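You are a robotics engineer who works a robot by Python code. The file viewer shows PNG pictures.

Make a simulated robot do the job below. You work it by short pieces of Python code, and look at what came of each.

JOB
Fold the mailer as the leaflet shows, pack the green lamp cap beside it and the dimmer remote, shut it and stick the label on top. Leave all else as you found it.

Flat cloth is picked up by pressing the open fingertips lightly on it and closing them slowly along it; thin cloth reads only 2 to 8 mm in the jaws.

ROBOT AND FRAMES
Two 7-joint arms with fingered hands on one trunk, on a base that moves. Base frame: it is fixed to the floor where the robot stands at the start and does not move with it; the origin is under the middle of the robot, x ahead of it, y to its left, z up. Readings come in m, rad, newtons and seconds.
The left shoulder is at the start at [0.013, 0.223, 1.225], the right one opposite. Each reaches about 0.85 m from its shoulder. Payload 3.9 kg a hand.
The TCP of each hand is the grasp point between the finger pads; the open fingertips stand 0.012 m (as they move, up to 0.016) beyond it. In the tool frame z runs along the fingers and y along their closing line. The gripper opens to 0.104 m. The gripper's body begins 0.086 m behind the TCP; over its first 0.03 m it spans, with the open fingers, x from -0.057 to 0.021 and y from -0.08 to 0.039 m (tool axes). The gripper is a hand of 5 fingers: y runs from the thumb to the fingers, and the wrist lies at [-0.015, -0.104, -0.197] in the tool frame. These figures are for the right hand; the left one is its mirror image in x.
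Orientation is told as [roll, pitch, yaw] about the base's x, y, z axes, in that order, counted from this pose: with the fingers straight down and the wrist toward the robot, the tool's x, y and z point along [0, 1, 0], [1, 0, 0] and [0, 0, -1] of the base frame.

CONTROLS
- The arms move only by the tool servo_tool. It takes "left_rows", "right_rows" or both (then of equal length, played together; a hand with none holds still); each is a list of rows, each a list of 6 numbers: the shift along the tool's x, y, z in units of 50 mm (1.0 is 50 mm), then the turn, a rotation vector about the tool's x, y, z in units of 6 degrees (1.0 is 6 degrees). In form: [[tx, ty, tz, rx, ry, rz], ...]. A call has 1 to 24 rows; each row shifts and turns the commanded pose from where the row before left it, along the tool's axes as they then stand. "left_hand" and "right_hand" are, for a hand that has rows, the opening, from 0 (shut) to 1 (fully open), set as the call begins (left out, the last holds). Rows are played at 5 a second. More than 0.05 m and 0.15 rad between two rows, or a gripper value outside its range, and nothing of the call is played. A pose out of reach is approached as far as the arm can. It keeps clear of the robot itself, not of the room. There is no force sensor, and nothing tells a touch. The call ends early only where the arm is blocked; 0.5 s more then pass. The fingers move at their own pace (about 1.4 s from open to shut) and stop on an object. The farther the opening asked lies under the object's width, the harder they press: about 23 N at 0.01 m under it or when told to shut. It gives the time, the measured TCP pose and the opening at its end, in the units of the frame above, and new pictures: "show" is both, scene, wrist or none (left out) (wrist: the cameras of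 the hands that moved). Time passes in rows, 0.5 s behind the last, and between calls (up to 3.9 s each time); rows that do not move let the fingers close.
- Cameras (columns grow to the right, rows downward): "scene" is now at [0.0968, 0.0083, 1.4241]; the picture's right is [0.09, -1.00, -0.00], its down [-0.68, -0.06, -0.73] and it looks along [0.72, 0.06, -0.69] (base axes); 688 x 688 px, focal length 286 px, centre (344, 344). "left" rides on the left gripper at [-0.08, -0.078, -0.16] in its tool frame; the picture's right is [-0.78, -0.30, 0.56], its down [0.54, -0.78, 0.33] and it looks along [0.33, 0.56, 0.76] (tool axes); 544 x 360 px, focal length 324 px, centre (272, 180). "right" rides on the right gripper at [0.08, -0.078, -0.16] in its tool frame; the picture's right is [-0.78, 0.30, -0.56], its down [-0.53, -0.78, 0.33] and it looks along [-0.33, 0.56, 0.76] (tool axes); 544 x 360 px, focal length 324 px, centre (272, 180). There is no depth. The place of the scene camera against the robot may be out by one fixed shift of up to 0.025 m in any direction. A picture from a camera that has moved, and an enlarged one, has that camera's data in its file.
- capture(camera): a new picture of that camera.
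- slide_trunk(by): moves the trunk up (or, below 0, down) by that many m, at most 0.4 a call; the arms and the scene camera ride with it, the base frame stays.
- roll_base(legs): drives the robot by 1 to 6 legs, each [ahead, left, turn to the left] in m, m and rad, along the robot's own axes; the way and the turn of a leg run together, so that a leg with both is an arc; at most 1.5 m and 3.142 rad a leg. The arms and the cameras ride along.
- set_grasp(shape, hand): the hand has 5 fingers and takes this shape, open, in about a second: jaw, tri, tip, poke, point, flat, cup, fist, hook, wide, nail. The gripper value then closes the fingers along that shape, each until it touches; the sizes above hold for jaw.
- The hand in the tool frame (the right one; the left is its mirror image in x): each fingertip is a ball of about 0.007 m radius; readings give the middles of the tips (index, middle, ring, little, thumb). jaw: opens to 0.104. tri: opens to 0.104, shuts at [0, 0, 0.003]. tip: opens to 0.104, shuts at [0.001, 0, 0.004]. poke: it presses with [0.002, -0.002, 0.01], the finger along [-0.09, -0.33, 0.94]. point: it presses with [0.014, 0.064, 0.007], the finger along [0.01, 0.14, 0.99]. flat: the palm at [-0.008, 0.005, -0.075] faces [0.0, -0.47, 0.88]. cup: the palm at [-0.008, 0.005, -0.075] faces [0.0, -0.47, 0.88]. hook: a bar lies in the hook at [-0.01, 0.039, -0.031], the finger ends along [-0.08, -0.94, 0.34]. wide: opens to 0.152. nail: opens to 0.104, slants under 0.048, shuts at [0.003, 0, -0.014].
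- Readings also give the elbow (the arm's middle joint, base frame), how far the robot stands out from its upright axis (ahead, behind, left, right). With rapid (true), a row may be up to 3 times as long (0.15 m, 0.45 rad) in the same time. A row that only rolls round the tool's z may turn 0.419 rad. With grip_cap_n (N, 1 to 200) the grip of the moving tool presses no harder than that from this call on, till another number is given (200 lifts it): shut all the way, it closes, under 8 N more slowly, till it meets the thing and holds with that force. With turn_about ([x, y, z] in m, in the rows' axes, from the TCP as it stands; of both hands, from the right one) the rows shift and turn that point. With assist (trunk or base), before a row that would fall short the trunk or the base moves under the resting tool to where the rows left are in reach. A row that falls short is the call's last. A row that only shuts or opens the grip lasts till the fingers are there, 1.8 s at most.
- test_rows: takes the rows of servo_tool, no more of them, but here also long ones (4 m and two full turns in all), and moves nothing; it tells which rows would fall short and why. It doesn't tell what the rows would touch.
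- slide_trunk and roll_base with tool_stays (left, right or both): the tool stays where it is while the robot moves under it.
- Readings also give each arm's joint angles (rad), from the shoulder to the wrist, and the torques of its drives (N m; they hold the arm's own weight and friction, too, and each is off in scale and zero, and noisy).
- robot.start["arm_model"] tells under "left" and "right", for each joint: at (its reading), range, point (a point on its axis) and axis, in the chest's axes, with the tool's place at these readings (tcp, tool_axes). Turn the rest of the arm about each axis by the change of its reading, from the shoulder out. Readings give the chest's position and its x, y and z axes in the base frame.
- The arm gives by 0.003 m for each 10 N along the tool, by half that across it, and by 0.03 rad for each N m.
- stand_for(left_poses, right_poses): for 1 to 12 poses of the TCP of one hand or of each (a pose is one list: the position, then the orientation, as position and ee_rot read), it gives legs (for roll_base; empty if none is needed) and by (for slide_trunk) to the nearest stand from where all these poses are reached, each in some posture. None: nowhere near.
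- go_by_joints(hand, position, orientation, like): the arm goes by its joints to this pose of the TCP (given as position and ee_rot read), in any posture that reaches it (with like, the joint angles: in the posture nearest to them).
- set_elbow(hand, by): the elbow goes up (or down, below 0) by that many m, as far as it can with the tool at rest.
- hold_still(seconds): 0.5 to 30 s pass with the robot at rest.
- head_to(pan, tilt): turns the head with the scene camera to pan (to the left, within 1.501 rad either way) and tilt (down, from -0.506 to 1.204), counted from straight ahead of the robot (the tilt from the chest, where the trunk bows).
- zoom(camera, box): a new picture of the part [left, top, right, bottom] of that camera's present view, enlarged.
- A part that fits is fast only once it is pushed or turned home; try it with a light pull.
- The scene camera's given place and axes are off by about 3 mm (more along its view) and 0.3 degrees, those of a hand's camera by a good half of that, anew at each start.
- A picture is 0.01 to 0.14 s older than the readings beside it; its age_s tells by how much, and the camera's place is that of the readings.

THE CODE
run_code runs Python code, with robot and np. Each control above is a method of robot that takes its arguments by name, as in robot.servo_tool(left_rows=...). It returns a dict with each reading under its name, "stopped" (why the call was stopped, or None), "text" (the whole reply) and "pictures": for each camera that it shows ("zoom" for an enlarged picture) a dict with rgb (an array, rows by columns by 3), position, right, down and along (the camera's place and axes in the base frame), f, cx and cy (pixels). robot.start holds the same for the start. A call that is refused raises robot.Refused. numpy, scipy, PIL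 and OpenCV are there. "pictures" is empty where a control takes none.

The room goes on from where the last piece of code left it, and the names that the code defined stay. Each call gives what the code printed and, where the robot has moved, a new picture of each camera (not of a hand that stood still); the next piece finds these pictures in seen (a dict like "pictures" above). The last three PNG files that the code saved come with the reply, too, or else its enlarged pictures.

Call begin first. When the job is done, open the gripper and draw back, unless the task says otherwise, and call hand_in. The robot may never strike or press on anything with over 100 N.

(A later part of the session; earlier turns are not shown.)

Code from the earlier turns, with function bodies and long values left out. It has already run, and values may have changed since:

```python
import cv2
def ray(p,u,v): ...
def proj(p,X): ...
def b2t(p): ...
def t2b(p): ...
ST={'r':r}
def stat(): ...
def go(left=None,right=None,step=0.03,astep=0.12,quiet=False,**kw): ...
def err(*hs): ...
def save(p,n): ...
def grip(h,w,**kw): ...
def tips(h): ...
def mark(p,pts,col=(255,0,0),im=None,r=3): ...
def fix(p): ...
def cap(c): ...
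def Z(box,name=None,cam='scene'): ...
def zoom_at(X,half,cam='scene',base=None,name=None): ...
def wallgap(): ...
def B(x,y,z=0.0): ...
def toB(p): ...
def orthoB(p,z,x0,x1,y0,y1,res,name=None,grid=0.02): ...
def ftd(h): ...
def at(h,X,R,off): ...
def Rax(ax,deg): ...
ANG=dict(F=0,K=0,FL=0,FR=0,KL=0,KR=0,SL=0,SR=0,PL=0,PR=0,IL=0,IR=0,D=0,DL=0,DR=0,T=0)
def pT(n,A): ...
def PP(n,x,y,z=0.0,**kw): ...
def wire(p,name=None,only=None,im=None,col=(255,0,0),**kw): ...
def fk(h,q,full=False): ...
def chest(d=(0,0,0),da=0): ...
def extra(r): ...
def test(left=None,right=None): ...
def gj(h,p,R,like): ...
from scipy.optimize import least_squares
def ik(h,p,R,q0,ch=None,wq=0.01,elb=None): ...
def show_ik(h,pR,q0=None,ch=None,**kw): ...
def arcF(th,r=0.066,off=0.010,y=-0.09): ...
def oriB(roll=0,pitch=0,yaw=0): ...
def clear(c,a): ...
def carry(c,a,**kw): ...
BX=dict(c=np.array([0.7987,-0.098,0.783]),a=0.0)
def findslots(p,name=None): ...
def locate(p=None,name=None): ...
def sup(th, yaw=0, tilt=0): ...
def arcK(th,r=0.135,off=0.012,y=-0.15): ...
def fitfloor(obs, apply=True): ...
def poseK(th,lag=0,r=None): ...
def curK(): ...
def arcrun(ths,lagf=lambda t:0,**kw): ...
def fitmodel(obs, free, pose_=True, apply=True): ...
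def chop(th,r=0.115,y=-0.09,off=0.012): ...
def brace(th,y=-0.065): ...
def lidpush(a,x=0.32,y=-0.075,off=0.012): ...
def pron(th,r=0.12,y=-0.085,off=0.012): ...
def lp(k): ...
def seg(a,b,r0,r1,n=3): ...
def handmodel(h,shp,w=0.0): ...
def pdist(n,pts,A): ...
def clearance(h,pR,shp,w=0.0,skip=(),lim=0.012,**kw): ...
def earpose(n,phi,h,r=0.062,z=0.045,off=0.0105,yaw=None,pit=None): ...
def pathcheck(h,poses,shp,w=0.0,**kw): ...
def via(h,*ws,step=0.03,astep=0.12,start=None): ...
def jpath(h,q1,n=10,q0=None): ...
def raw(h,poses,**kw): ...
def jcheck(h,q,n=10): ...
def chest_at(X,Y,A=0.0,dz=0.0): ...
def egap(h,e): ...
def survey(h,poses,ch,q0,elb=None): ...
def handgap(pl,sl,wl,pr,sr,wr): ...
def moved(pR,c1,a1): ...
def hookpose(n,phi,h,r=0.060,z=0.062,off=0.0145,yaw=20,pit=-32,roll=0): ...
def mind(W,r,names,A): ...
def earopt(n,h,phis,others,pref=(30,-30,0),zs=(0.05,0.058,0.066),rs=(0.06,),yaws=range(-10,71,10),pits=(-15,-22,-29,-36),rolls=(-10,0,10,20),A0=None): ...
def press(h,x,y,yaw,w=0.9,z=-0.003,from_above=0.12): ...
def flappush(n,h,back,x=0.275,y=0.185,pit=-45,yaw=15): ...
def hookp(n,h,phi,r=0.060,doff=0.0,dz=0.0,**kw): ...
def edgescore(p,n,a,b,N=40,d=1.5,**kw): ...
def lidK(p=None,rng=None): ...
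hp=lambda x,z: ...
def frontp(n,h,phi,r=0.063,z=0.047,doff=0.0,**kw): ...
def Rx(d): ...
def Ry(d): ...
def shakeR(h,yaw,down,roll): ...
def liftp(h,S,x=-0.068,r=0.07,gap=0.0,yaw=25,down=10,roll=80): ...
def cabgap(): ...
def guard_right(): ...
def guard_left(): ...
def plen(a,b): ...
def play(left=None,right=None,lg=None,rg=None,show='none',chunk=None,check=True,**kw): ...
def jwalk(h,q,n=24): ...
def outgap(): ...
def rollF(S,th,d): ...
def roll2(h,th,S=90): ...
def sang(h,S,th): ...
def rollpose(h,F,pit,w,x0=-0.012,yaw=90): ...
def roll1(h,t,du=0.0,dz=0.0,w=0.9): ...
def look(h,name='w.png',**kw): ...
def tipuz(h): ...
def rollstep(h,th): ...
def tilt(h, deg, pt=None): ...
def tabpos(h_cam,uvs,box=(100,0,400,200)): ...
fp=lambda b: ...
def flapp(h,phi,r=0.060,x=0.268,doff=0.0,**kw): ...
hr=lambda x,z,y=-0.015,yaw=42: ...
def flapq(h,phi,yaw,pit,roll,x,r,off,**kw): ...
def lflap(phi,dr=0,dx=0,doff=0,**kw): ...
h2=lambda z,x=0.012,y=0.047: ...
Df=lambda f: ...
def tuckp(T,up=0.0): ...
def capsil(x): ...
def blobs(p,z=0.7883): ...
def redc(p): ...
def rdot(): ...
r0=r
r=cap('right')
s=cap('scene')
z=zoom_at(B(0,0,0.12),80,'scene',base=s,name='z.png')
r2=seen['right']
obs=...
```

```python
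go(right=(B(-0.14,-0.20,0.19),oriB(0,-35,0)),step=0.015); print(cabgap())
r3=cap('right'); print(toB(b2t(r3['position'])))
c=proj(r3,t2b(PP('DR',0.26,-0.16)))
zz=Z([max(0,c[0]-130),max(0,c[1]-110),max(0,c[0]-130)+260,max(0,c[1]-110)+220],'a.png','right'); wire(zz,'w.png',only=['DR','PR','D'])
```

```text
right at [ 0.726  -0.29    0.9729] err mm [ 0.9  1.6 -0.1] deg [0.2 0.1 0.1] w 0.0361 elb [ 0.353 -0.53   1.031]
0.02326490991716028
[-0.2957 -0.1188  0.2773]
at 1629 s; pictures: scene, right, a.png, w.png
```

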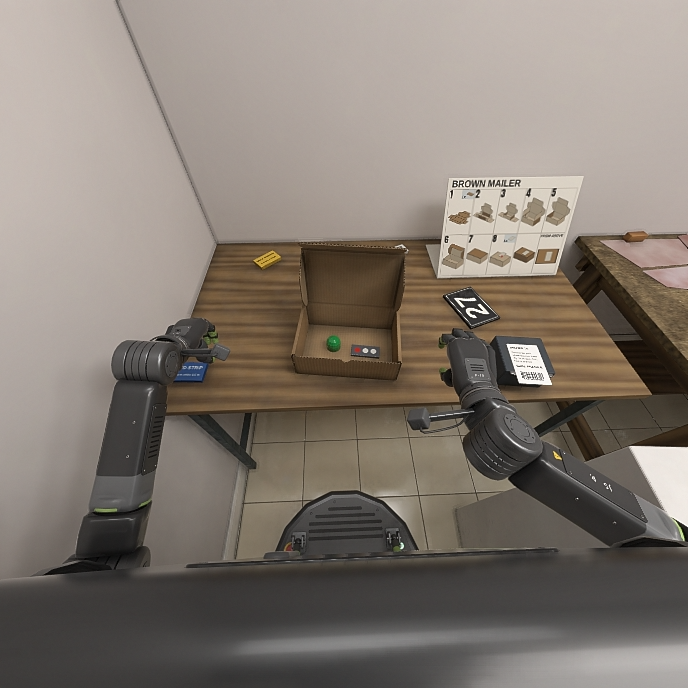

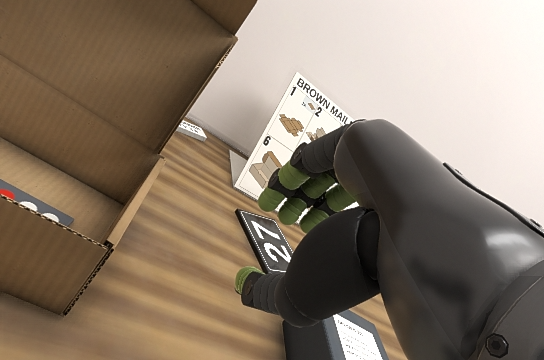

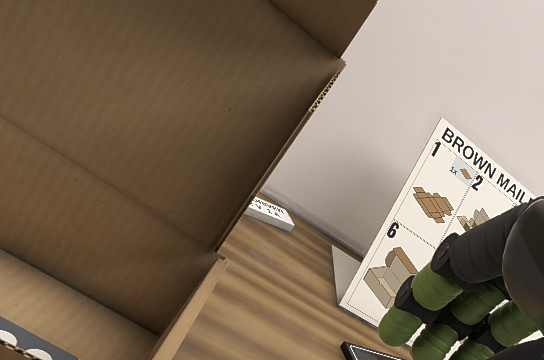

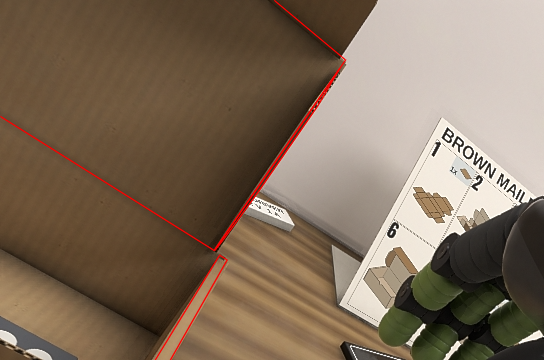

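```python
ANG['T']=53; ANG['D']=-4; ANG['DR']=90; BX['a']=-0.110
G=np.array([0.089,0.0865]); LL=0.1695; LT=0.081; RHO=0.009
def dirs(D,T):
    d=np.radians(D); e=np.radians(D+T)
    u=np.array([-np.sin(d),np.cos(d)]); n=np.array([np.cos(d),np.sin(d)]); t=np.array([-np.sin(e),np.cos(e)]); m=np.array([np.cos(e),np.sin(e)])
    return G+LL*u,u,n,t,m
def TH_(w): return np.array([0,-0.008-0.052*w,0.004])
def FI_(w): return np.array([0,0.007+0.052*w,0.0045])
YC=0.004
def thumbp(D,T,s,pitch,w,off=0.0):
    C,u,n,t,m=dirs(D,T); P=C+s*t+(RHO+off)*m
    return at('right',B(P[0],YC,P[1]),oriB(0,pitch,0),TH_(w))
def fingp(D,a,pitch,w,off=0.0):
    C,u,n,t,m=dirs(D,0); P=C-a*u+(RHO+off)*n
    return at('right',B(P[0],YC,P[1]),oriB(0,pitch,0),FI_(w))
def pinchp(D,T,s,a):
    C,u,n,t,m=dirs(D,T); Pt=C+s*t+RHO*m; Pf=C-a*u+RHO*n; v=Pf-Pt
    w=(np.linalg.norm(v)-0.015)/0.104; pitch=-np.degrees(np.arctan2(v[1],v[0]))
    return thumbp(D,T,s,pitch,w),w,pitch
def fgap(pR,D,w):
    C,u,n,t,m=dirs(D,0); X=toB(pR[0]+pR[1]@FI_(w))[[0,2]]
    return round(float((X-C)@n-RHO),4),round(float(-(X-C)@u),4)
def tipxz(D,T):
    C,u,n,t,m=dirs(D,T); return (C+LT*t).round(4)
_,W0,PI0=pinchp(55,62,0.046,0.055); print(W0,PI0)
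def ph1(D):
    T=np.interp(D,[-4,10,30,55],[53,58,61,62]); pitch=np.interp(D,[-4,30,55],[-15,-3,PI0])
    s=0.046+0.0075*np.radians((55+62+PI0)-(D+T+pitch))
    return thumbp(D,T,s,pitch,W0),T,s
S=[]
for D in (-4,10,25,40,50,55):
    p,T,s=ph1(D); S.append(p); print(D,T,round(s,4),fgap(p,D,W0),tipxz(D,T),clearance('right',p,'jaw',W0,D=D,T=T))
for D,T,s,a in ((55,76,0.045,0.0543),(55,90,0.044,0.0536),(55,105,0.043,0.053),(62,105,0.043,0.053),(68,104,0.043,0.053)):
    p,w,pi=pinchp(D,T,s,a); S.append(p); print(D,T,round(w,3),round(pi,1),tipxz(D,T),clearance('right',p,'jaw',w,D=D,T=T))
survey('right',S,chest(),[0.5,0.5,-0.5,1.7,0.2,-1.3,0.6])
```

```text
0.7784289140322278 6.768845009194968
-4 53.0 0.0578 (0.0412, -0.0727) [0.0397 0.3087] {'T': (-5, (0, -48, 3))}
10 58.0 0.0546 (0.0454, -0.0362) [-0.0155  0.2838] {'T': (-5, (0, -48, 3))}
25 60.25 0.0517 (0.0405, 0.0002) [-0.0634  0.2468] {'T': (-4, (0, -48, 3))}
40 61.4 0.0488 (0.0246, 0.0319) [-0.0994  0.2003] {'T': (-4, (0, -48, 3))}
50 61.8 0.0469 (0.0088, 0.0486) [-0.1161  0.1654] {'D': (5, (6, 47, 4)), 'T': (-4, (0, -48, 3))}
55 62.0 0.046 (-0.0004, 0.0552) [-0.122   0.1469] {'D': (-4, (-11, 47, 4)), 'T': (-4, (0, -48, 3))}
55 76 0.716 0.7 [-0.111   0.1306] {'D': (-4, (-11, 44, 4)), 'T': (-3, (0, -45, 3))}
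55 90 0.644 -5.3 [-0.0963  0.1174] {'D': (-4, (6, 41, 4)), 'T': (-2, (0, -42, 3))}
55 105 0.559 -11.3 [-0.0775  0.1076] {'D': (-4, (-11, 36, 4)), 'T': (-1, (0, -37, 3))}
62 105 0.559 -18.3 [-0.0789  0.0872] {'D': (-4, (6, 36, 4)), 'T': (-1, (0, -37, 3))}
68 104 0.565 -23.9 [-0.0794  0.0698] {'D': (-4, (6, 36, 4)), 'T': (-1, (0, -37, 3))}
[ 1.01 -0.02 -0.66  1.32 -0.02 -1.47  0.73] 0.0 0.0 elb [ 0.644 -0.292  1.118] gap 0.262 wr [ 0.841 -0.113  1.263]
[ 0.93 -0.01 -0.67  1.48 -0.   -1.62  0.74] 0.0 0.0 elb [ 0.629 -0.295  1.093] gap 0.242 wr [ 0.807 -0.11   1.254]
[ 0.83 -0.   -0.69  1.59  0.01 -1.72  0.76] 0.0 0.0 elb [ 0.611 -0.298  1.068] gap 0.224 wr [ 0.779 -0.107  1.232]
[ 0.74  0.   -0.7   1.64  0.03 -1.76  0.79] 0.0 0.0 elb [ 0.59  -0.299  1.045] gap 0.209 wr [ 0.762 -0.105  1.201]
[ 0.68  0.01 -0.71  1.63  0.04 -1.75  0.8 ] 0.0 0.0 elb [ 0.576 -0.3    1.032] gap 0.202 wr [ 0.758 -0.104  1.175]
[ 0.66  0.01 -0.71  1.61  0.05 -1.74  0.8 ] 0.0 0.0 elb [ 0.57  -0.3    1.026] gap 0.199 wr [ 0.758 -0.104  1.16 ]
[ 0.61  0.04 -0.76  1.67 -0.03 -1.67  0.84] 0.0 0.0 elb [ 0.559 -0.309  1.017] gap 0.186 wr [ 0.738 -0.102  1.146]
[ 0.58  0.06 -0.8   1.71 -0.12 -1.6   0.88] 0.0 0.0 elb [ 0.549 -0.318  1.01 ] gap 0.175 wr [ 0.722 -0.1    1.13 ]
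[ 0.55  0.09 -0.85  1.73 -0.21 -1.53  0.93] 0.0 0.0 elb [ 0.539 -0.326  1.004] gap 0.165 wr [ 0.707 -0.099  1.114]
[ 0.48  0.13 -0.92  1.75 -0.36 -1.43  1.03] 0.0 0.0 elb [ 0.519 -0.337  0.992] gap 0.152 wr [ 0.679 -0.096  1.079]
[ 0.43  0.15 -0.98  1.74 -0.5  -1.36  1.12] 0.0 0.0 elb [ 0.503 -0.345  0.985] gap 0.143 wr [ 0.66  -0.093  1.049]
at 1629 s; pictures: none, as the robot has not moved
```

```python
p0,T0,s0=ph1(-4)
pa=thumbp(-4,53,s0,-15,W0,off=0.02)
wps=[(B(-0.10,-0.08,0.21),oriB(0,-30,0)),(B(-0.06,-0.01,0.27),oriB(0,-28,0)),(B(-0.03,YC,0.35),oriB(0,-25,0)),(B(0.06,YC,0.36),oriB(0,-20,0)),pa]
P=via('right',*wps,step=0.02); print(pathcheck('right',P,'jaw',W0,lim=0.03)); print(test(right=P))
play(right=P,rg=W0,chunk=8); err('right'); stat()
print(toB(tips('right')[4]),toB(tips('right')[0]))
```

```text
{'T': 8}
{}
right at [ 1.008  -0.1152  1.1135] err mm [ 0.9  1.5 -1.3] deg [-0.2 -0.1  0. ] w 0.0816 elb [ 0.652 -0.287  1.131]
left p [0.8161 0.2189 0.8994] rpy [  0.1 -12.    4.8] w 0.0307 jaw elb [0.388 0.238 0.968] q [0.024, 0.319, 0.051, 1.97, 0.204, -1.145, 0.173]
right p [ 1.008  -0.1152  1.1135] rpy [ -0.2 -15.1  -6.2] w 0.0816 jaw elb [ 0.652 -0.287  1.131] q [1.066, -0.038, -0.644, 1.257, -0.003, -1.457, 0.707]
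base [ 0.3518 -0.0849] 0.0 chest [ 0.3202 -0.0866  1.275 ] t 1637.8 out [0.721, 0.3, 0.389, 0.284] trunk [-0.391, 0.001]
[0.0767 0.0057 0.3145] [0.1693 0.0111 0.339 ]
at 1638 s; pictures: scene, right
```

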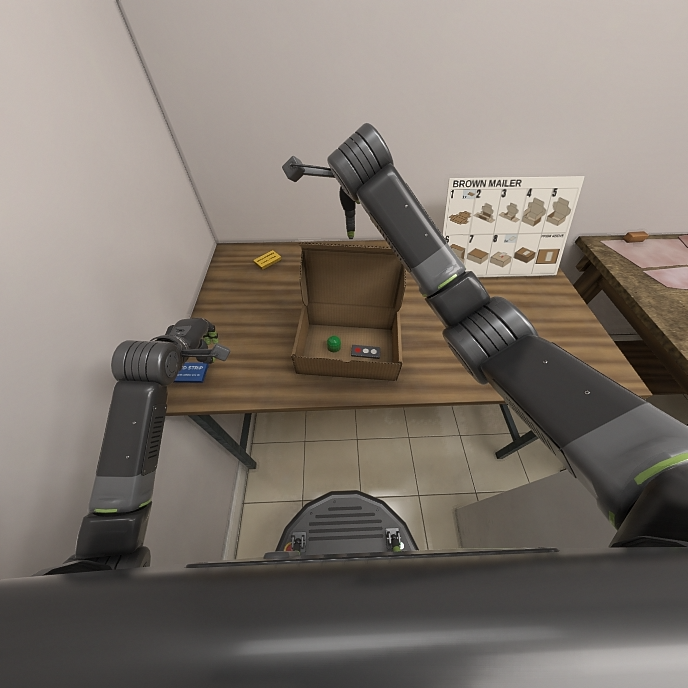

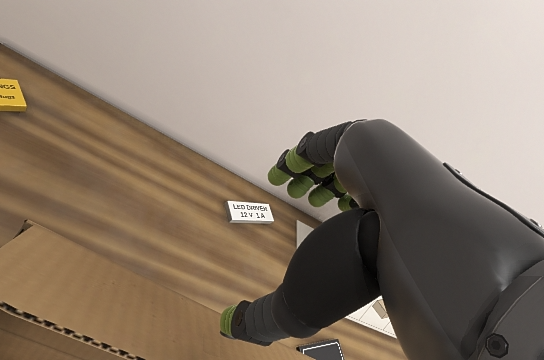

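```python
def sec(p,D,T,name=None,col=(255,0,0),im=None):
    im=p['rgb'].copy() if im is None else im
    C,u,n,t,m=dirs(D,T); tip=C+LT*t
    def L(*Ps):
        pts=np.array([proj(p,t2b(B(*q))) for q in Ps]); cv2.polylines(im,[np.round((pts-.5)*16).astype(np.int32)],False,col,1,cv2.LINE_AA,4)
    L((G[0],0.1235,G[1]),(C[0],0.1235,C[1]),(C[0],-0.1235,C[1]),(G[0],-0.1235,G[1]))
    e=C+0.063*t
    L((C[0],0.118,C[1]),(e[0],0.118,e[1]),(tip[0],0.1,tip[1]),(tip[0],-0.1,tip[1]),(e[0],-0.118,e[1]),(C[0],-0.118,C[1]))
    L((-0.089,0.132,-0.0015),(-0.089,0.132,0.087),(-0.089,-0.132,0.087),(-0.089,-0.132,-0.0015),(-0.089,0.132,-0.0015))
    L((-0.084,0.131,0.088),(0.084,0.131,0.088)); L((-0.084,-0.131,0.088),(0.084,-0.131,0.088))
    if name: save(im,name)
    return im
def look(D,T,half=80):
    s=cap('scene'); z=zoom_at(B(0,0,0.12),half,'scene',base=s); sec(z,D,T,'w.png')
    r=cap('right'); sec(r,D,T,'w2.png'); return z,r
z,r=look(-4,53,90)
```

```text
at 1638 s; pictures: w.png, w2.png
```

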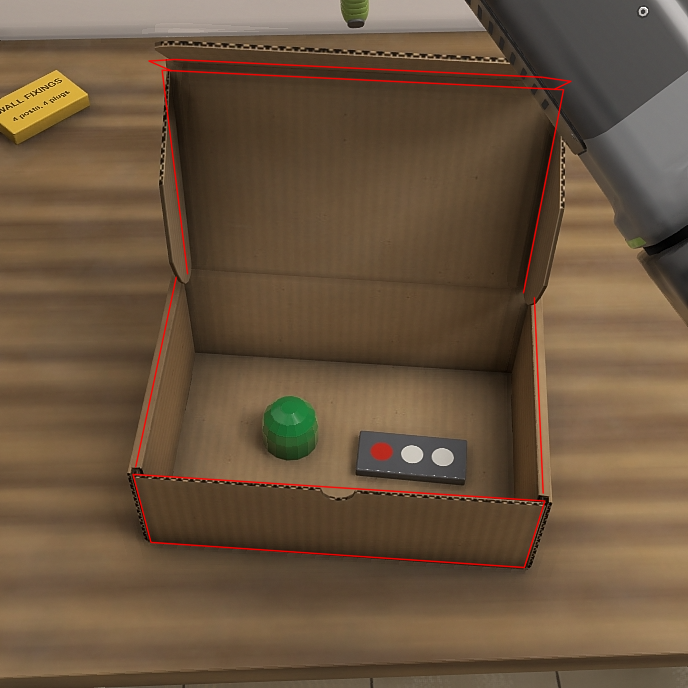

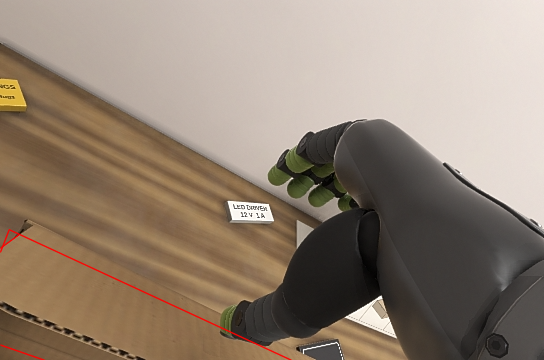

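```python
def fitDT(obs,D0,T0,dx=False):
    def f(x):
        C,u,n,t,m=dirs(x[0],x[1]); e=[]
        pts={'C':C+0.0015*(n+m)/(1+n@m),'tip':C+LT*t,'F':np.array([-0.089,0.087]),'F0':np.array([-0.0905,-0.003]),'G':G}
        for p,uu,vv,k in obs:
            o,d=ray(p,uu,vv); o2=toB(b2t(o))[[0,2]]; d2=toB(b2t(o+d))[[0,2]]-o2; d2/=np.linalg.norm(d2)
            q=pts[k]+np.array([x[2]/1000*dx,0])-o2; e.append((d2[0]*q[1]-d2[1]*q[0])*1000)
        return np.array(e+[0.01*(x[0]-D0),0.01*(x[1]-T0),0.01*x[2]])
    s=least_squares(f,[D0,T0,0]); print('D %.1f T %.1f dx %.1f'%tuple(s.x),'res',f(s.x)[:-3].round(1),'tip',tipxz(*s.x[:2])); return s.x
x=fitDT([(r,30,222,'C'),(r,215,309,'C'),(r,8,308,'tip'),(r,120,343,'tip'),(z,175,45,'tip'),(z,500,63,'tip')],-4,50)
sec(z,x[0],x[1],'w.png'); sec(r,x[0],x[1],'w2.png')
```

```text
D -7.0 T 53.6 dx 0.0 res [ 1.2  0.1  0.2 -2.4  0.3  1.6] tip [0.0508 0.3104]
at 1638 s; pictures: w.png, w2.png
```

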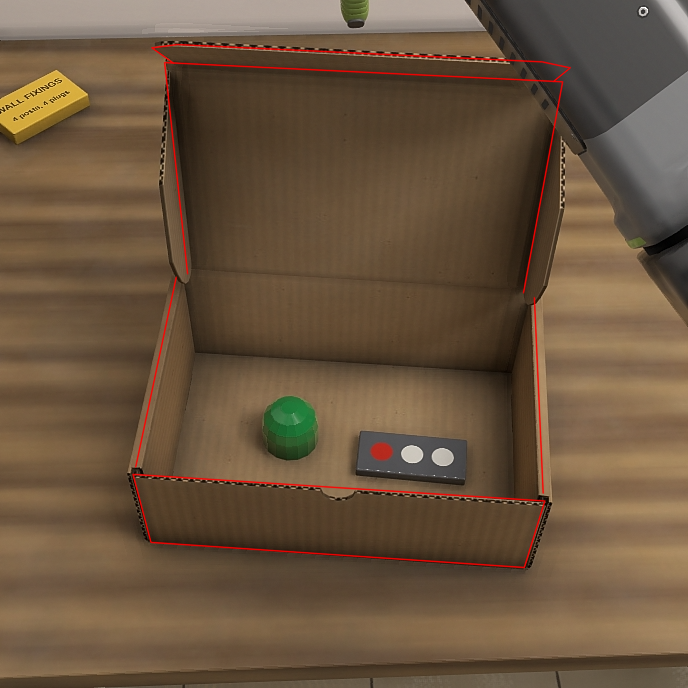

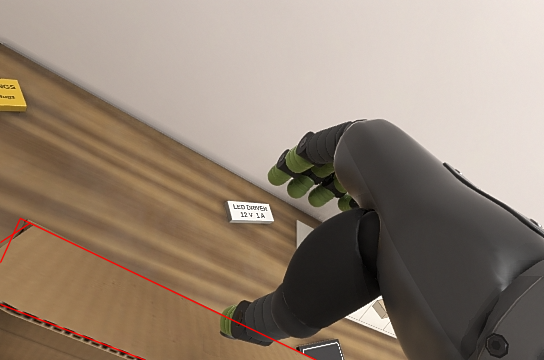

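```python
def ph1(D):
    T=np.interp(D,[-7,10,30,55],[53.5,59,61,62]); pitch=np.interp(D,[-7,30,55],[-15,-3,PI0])
    s=0.046+0.0075*np.radians((55+62+PI0)-(D+T+pitch))
    return thumbp(D,T,s,pitch,W0),T,s
p0,T0,s0=ph1(-7)
P=via('right',thumbp(-7,53.5,s0,-15,W0,off=0.012),p0,step=0.004)+[ph1(D)[0] for D in np.arange(-5.5,18.1,1.5)]+[ph1(18)[0]]
play(right=P); err('right'); print(ph1(18)[1:],toB(tips('right')[4]))
z,r=look(18,ph1(18)[1],90)
```

```text
right at [ 0.9229 -0.1059  1.0596] err mm [ 2.9  1.2 -0.9] deg [-0.3 -0.1  0.3] w 0.0823 elb [ 0.628 -0.312  1.089]
(np.float64(59.8), np.float64(0.052919454279658225)) [-0.0107  0.0054  0.2673]
at 1643 s; pictures: scene, right, w.png, w2.png
```

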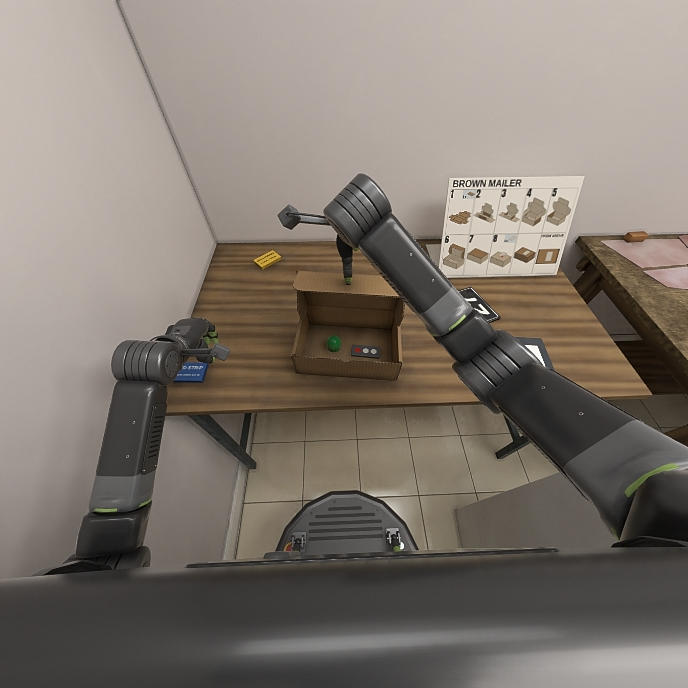

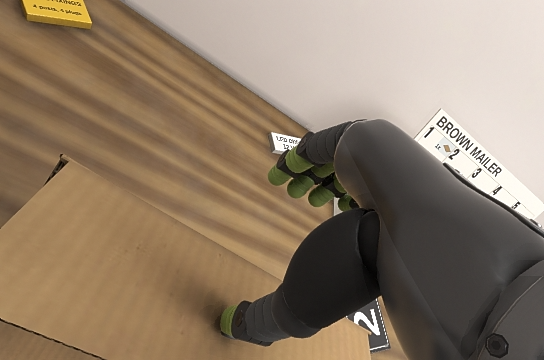

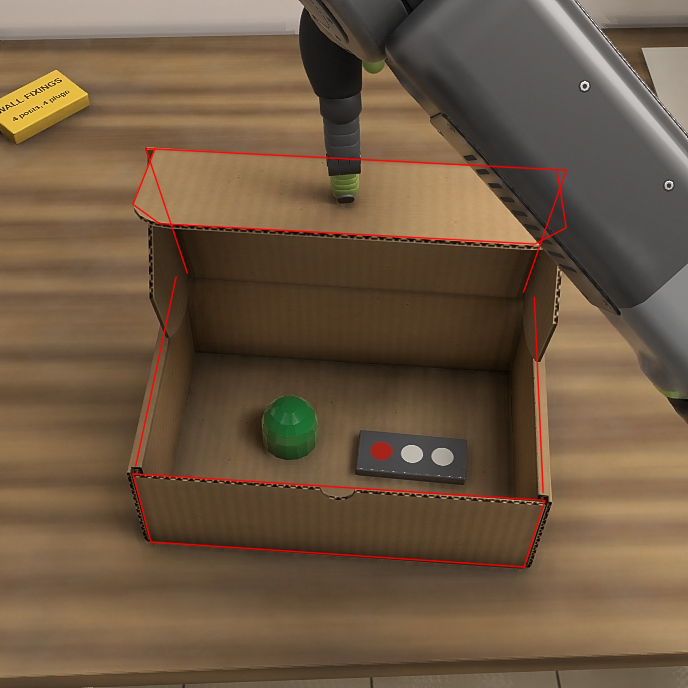

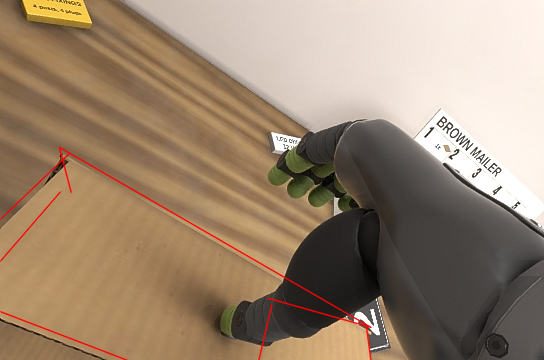

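```python
P=[ph1(D)[0] for D in np.arange(19.5,32,1.5)]+[ph1(32)[0]]
play(right=P); err('right')
z,r=look(33,ph1(32)[1],80)
s=cap('scene')
a=zoom_at(B(0.03,0.125,0.11),28,'scene',base=s); b=zoom_at(B(0.03,-0.125,0.11),28,'scene',base=s)
save(np.hstack([a['rgb'],b['rgb']]),'f.png')
```

```text
right at [ 0.8833 -0.1024  1.0246] err mm [ 0.8  0.6 -0.8] deg [-0.2  0.   0.1] w 0.0814 elb [ 0.621 -0.331  1.081]
at 1645 s; pictures: scene, right, w.png, w2.png, f.png
```

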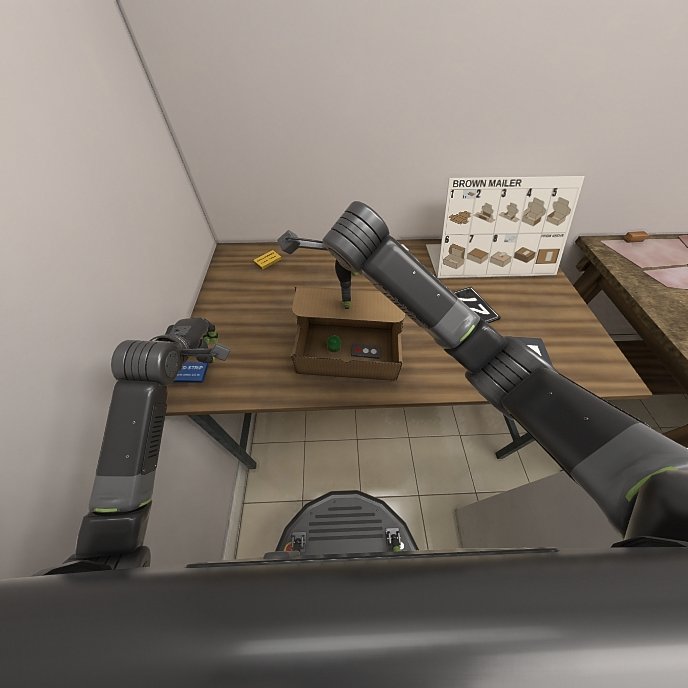

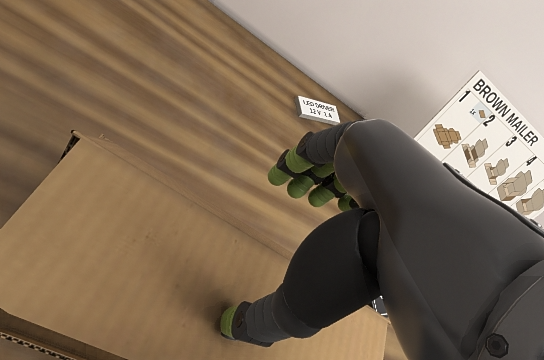

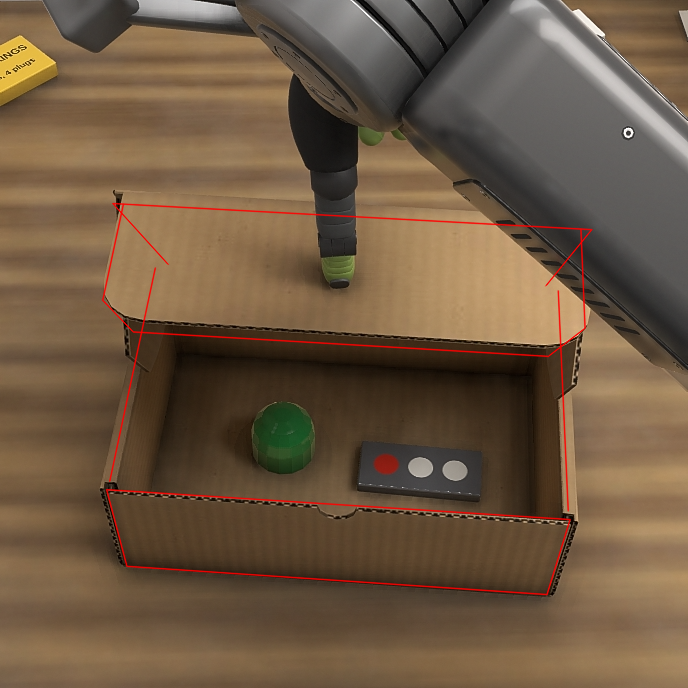

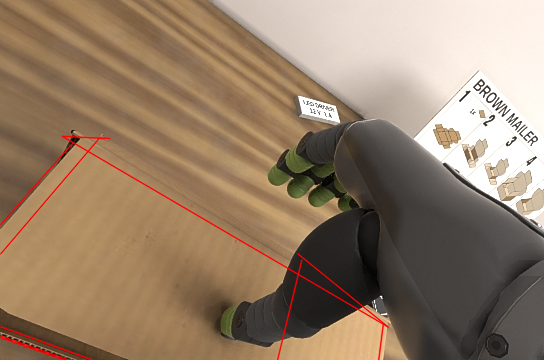

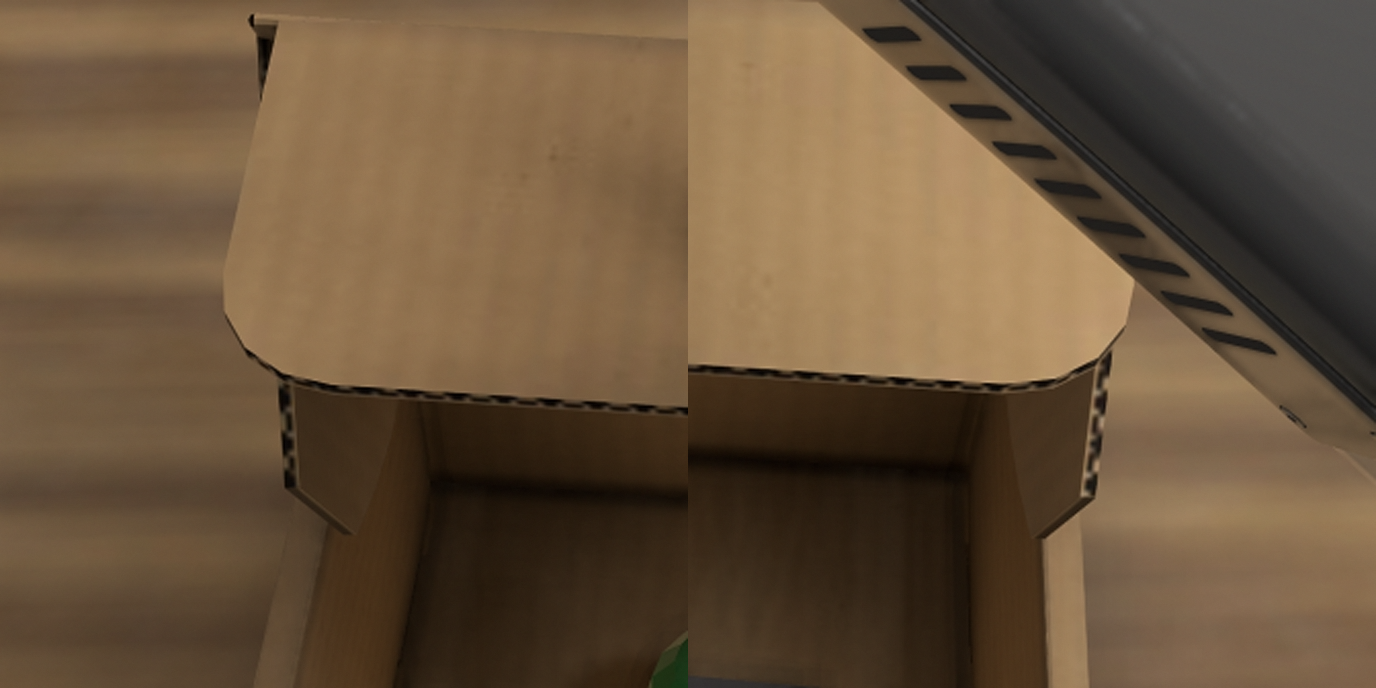

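```python
P=[ph1(D)[0] for D in np.arange(33,46.1,1.0)]
play(right=P); err('right')
z,r=look(46,ph1(46)[1],80)
s=cap('scene')
a=zoom_at(B(0.0,0.125,0.11),28,'scene',base=s); b=zoom_at(B(0.0,-0.125,0.11),28,'scene',base=s)
save(np.hstack([a['rgb'],b['rgb']]),'f.png'); print(ST['r']['right_fingertips'])
```

```text
right at [ 0.8549 -0.0994  0.9819] err mm [ 1.5  0.4 -0.7] deg [-0.   0.4  0. ] w 0.0822 elb [ 0.611 -0.343  1.071]
[[0.0055, 0.0471, 0.0039], [-0.0113, 0.047, 0.0037], [-0.0279, 0.0482, 0.0008], [-0.0419, 0.0475, -0.0138], [0.0001, -0.0484, 0.0025]]
at 1648 s; pictures: scene, right, w.png, w2.png, f.png
```

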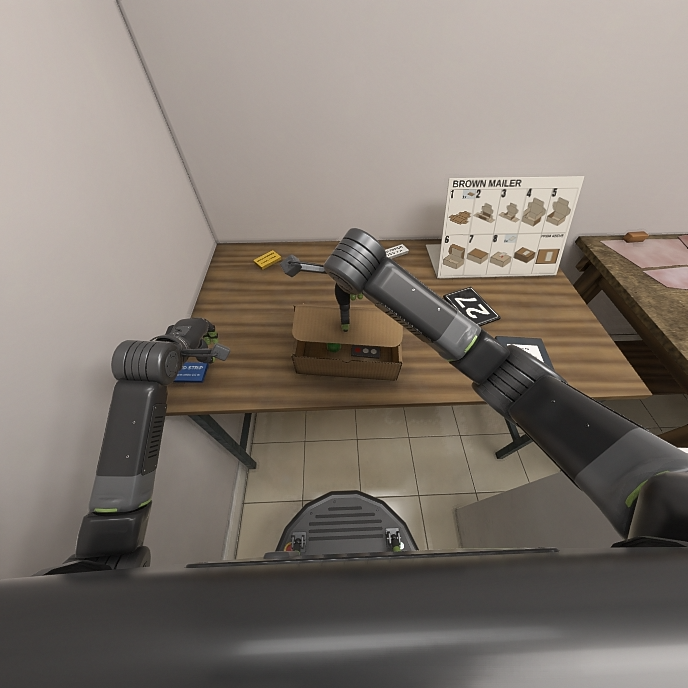

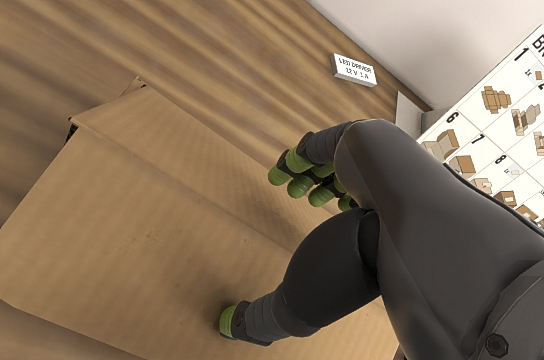

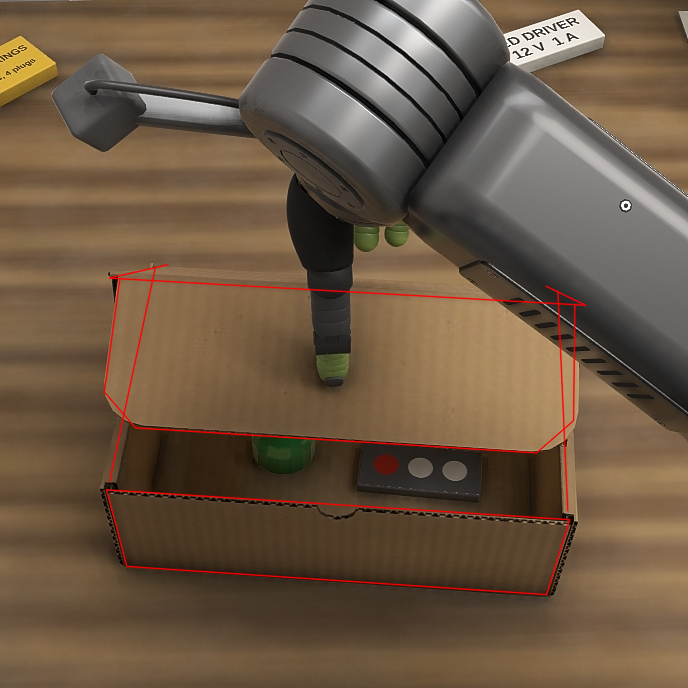

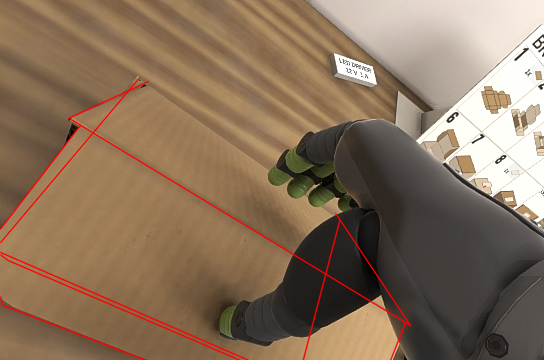

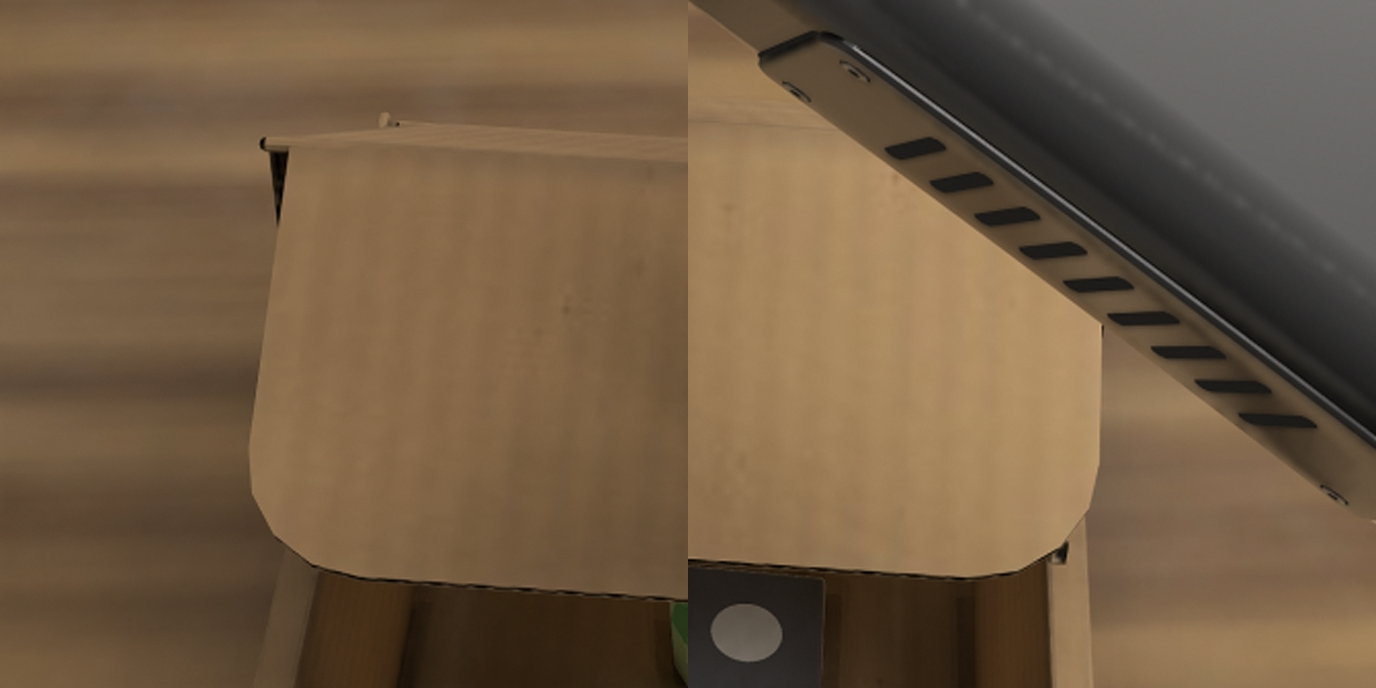

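```python
P=[ph1(D)[0] for D in np.arange(47,55.1,1.0)]
play(right=P); err('right')
z,r=look(55,62,80); print(ST['r']['right_fingertips']); print(toB(tips('right')[4]),toB(tips('right')[0]))
l=cap('left'); save(l['rgb'],'l.png')
```

```text
right at [ 0.8405 -0.0969  0.9535] err mm [0.7 1.4 1.4] deg [ 0.1 -0.   0.1] w 0.0831 elb [ 0.599 -0.342  1.058]
[[0.0055, 0.0471, 0.0039], [-0.0113, 0.047, 0.0037], [-0.0279, 0.0482, 0.0008], [-0.0419, 0.0475, -0.0138], [0.0001, -0.0484, 0.0025]]
[-0.0941  0.0055  0.1737] [0.0006 0.011  0.1611]
at 1651 s; pictures: scene, right, w.png, w2.png, l.png
```

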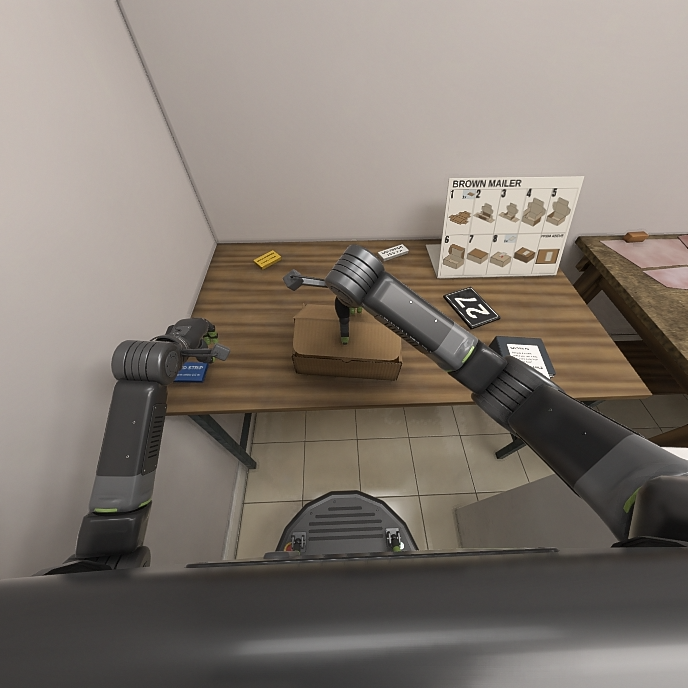

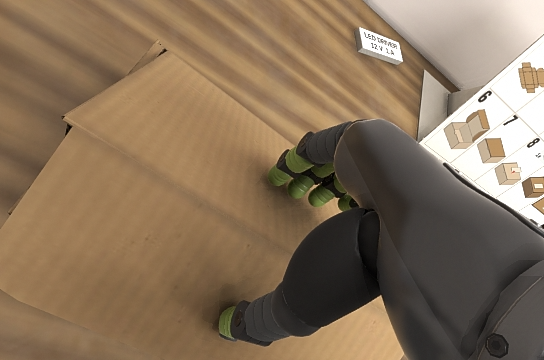

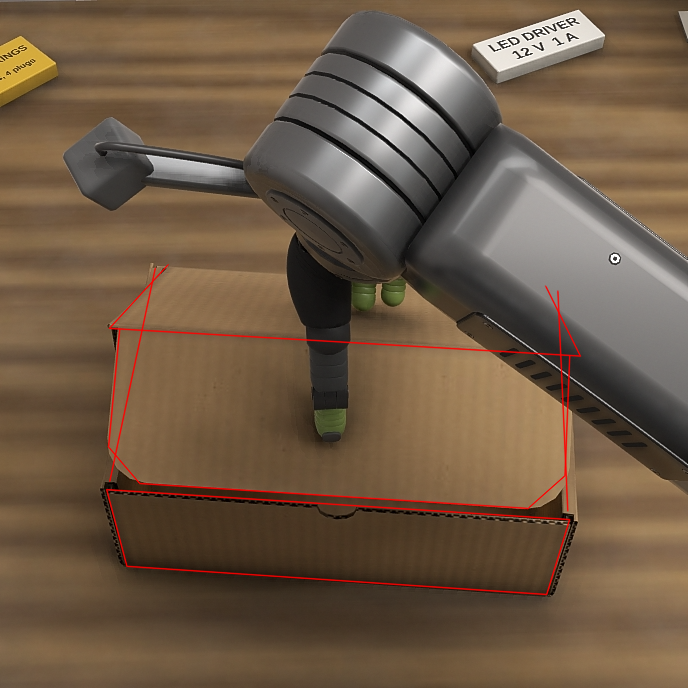

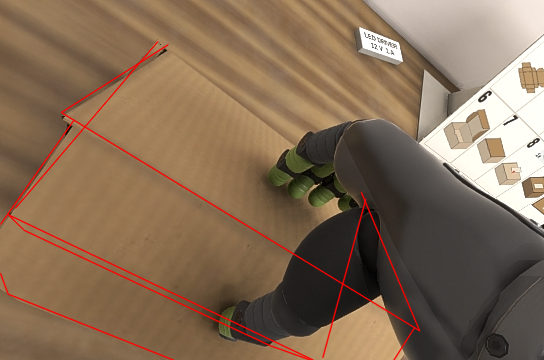

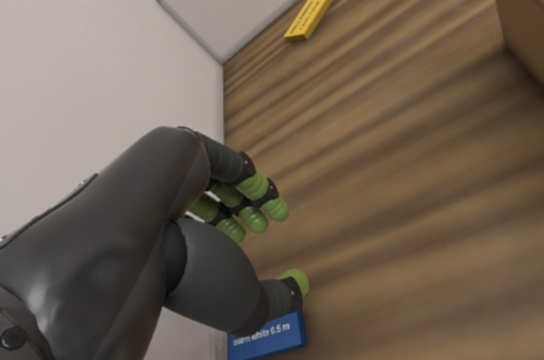

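```python
def ph2(T,D=55):
    f=(T-62)/43
    return pinchp(D,T,0.046-0.003*f,0.055-0.002*f)
def step2(T0,T1,D=55,n=3,**kw):
    p,w,pi=ph2(T1,D)
    play(right=[ph2(T,D)[0] for T in np.linspace(T0,T1,n+1)[1:]],rg=w,**kw)
    print('T',T1,'w cmd %.4f'%(w*0.104),'read',ST['r']['right_width'],'tips',np.array(ST['r']['right_fingertips'])[[0,1,4],1:].round(4).tolist()); err('right')
step2(62,70.5); step2(70.5,78)
z,r=look(55,78,80)
```

```text
T 70.5 w cmd 0.0772 read 0.0769 tips [[0.0426, 0.004], [0.0426, 0.0038], [-0.0455, 0.0045]]
right at [ 0.8402 -0.0967  0.9491] err mm [-0.5  1.7 -0.1] deg [ 0.1  0.3 -0. ] w 0.0769 elb [ 0.595 -0.346  1.051]
T 78 w cmd 0.0736 read 0.0687 tips [[0.0406, 0.0042], [0.0411, 0.0029], [-0.0427, 0.0027]]
right at [ 0.8414 -0.0981  0.9477] err mm [-0.6  0.4  0.9] deg [0.1 0.1 0. ] w 0.0687 elb [ 0.595 -0.352  1.047]
at 1653 s; pictures: scene, right, w.png, w2.png
```

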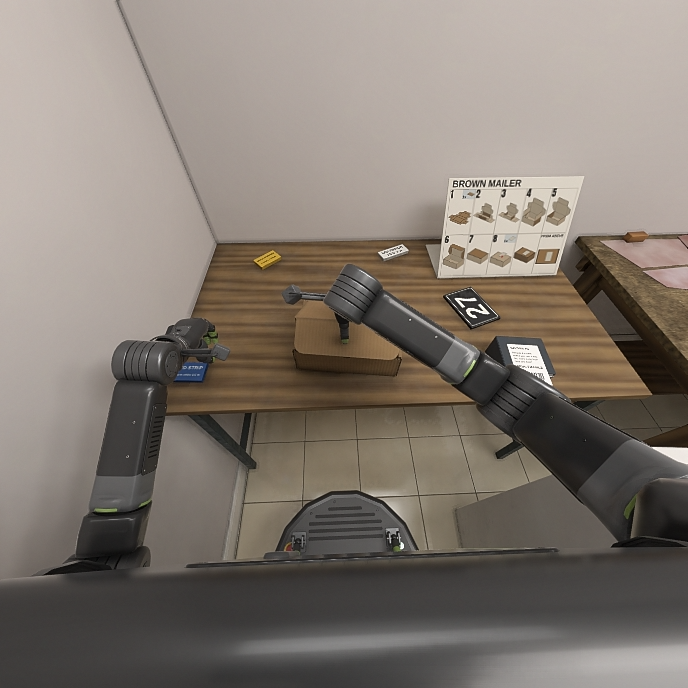

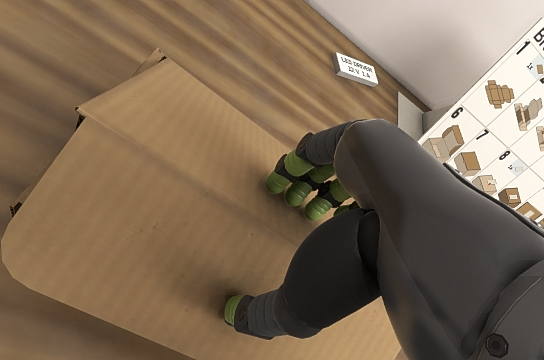

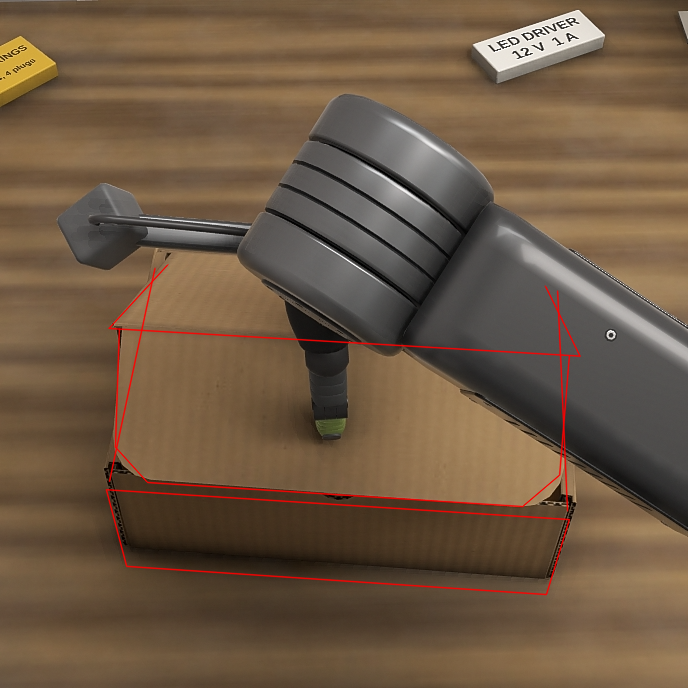

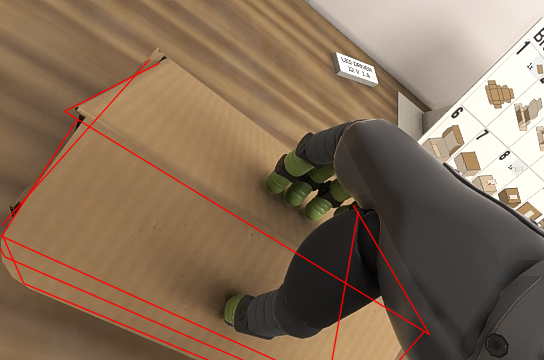

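```python
c_old=BX['c'].copy(); a_old=BX['a']
zl=zoom_at(B(-0.05,0.11,0.08),36,'scene',name='a.png'); zr=zoom_at(B(-0.05,-0.11,0.08),36,'scene',name='b.png')
x=fitDT([(r,79,110,'C'),(r,275,225,'C'),(r,20,286,'tip'),(r,185,355,'tip'),(z,150,481,'tip'),(z,520,506,'tip'),(z,120,326,'C'),(z,290,336,'C'),(z,112,468,'F'),(z,570,498,'F'),(z,130,550,'F0'),(z,545,579,'F0'),(r,165,57,'G')],55,78,dx=True)
print(toB(tips('right')[4]),toB(tips('right')[0]))
```

```text
D 58.4 T 62.6 dx 13.7 res [ 0.4 -2.8 -0.2  0.3  0.3  1.   0.5  0.5 -1.2 -0.8 -0.6  0.3  2.9] tip [-0.1248  0.1337]
[-0.0874  0.0048  0.162 ] [-0.0041  0.0104  0.1605]
at 1653 s; pictures: a.png, b.png
```

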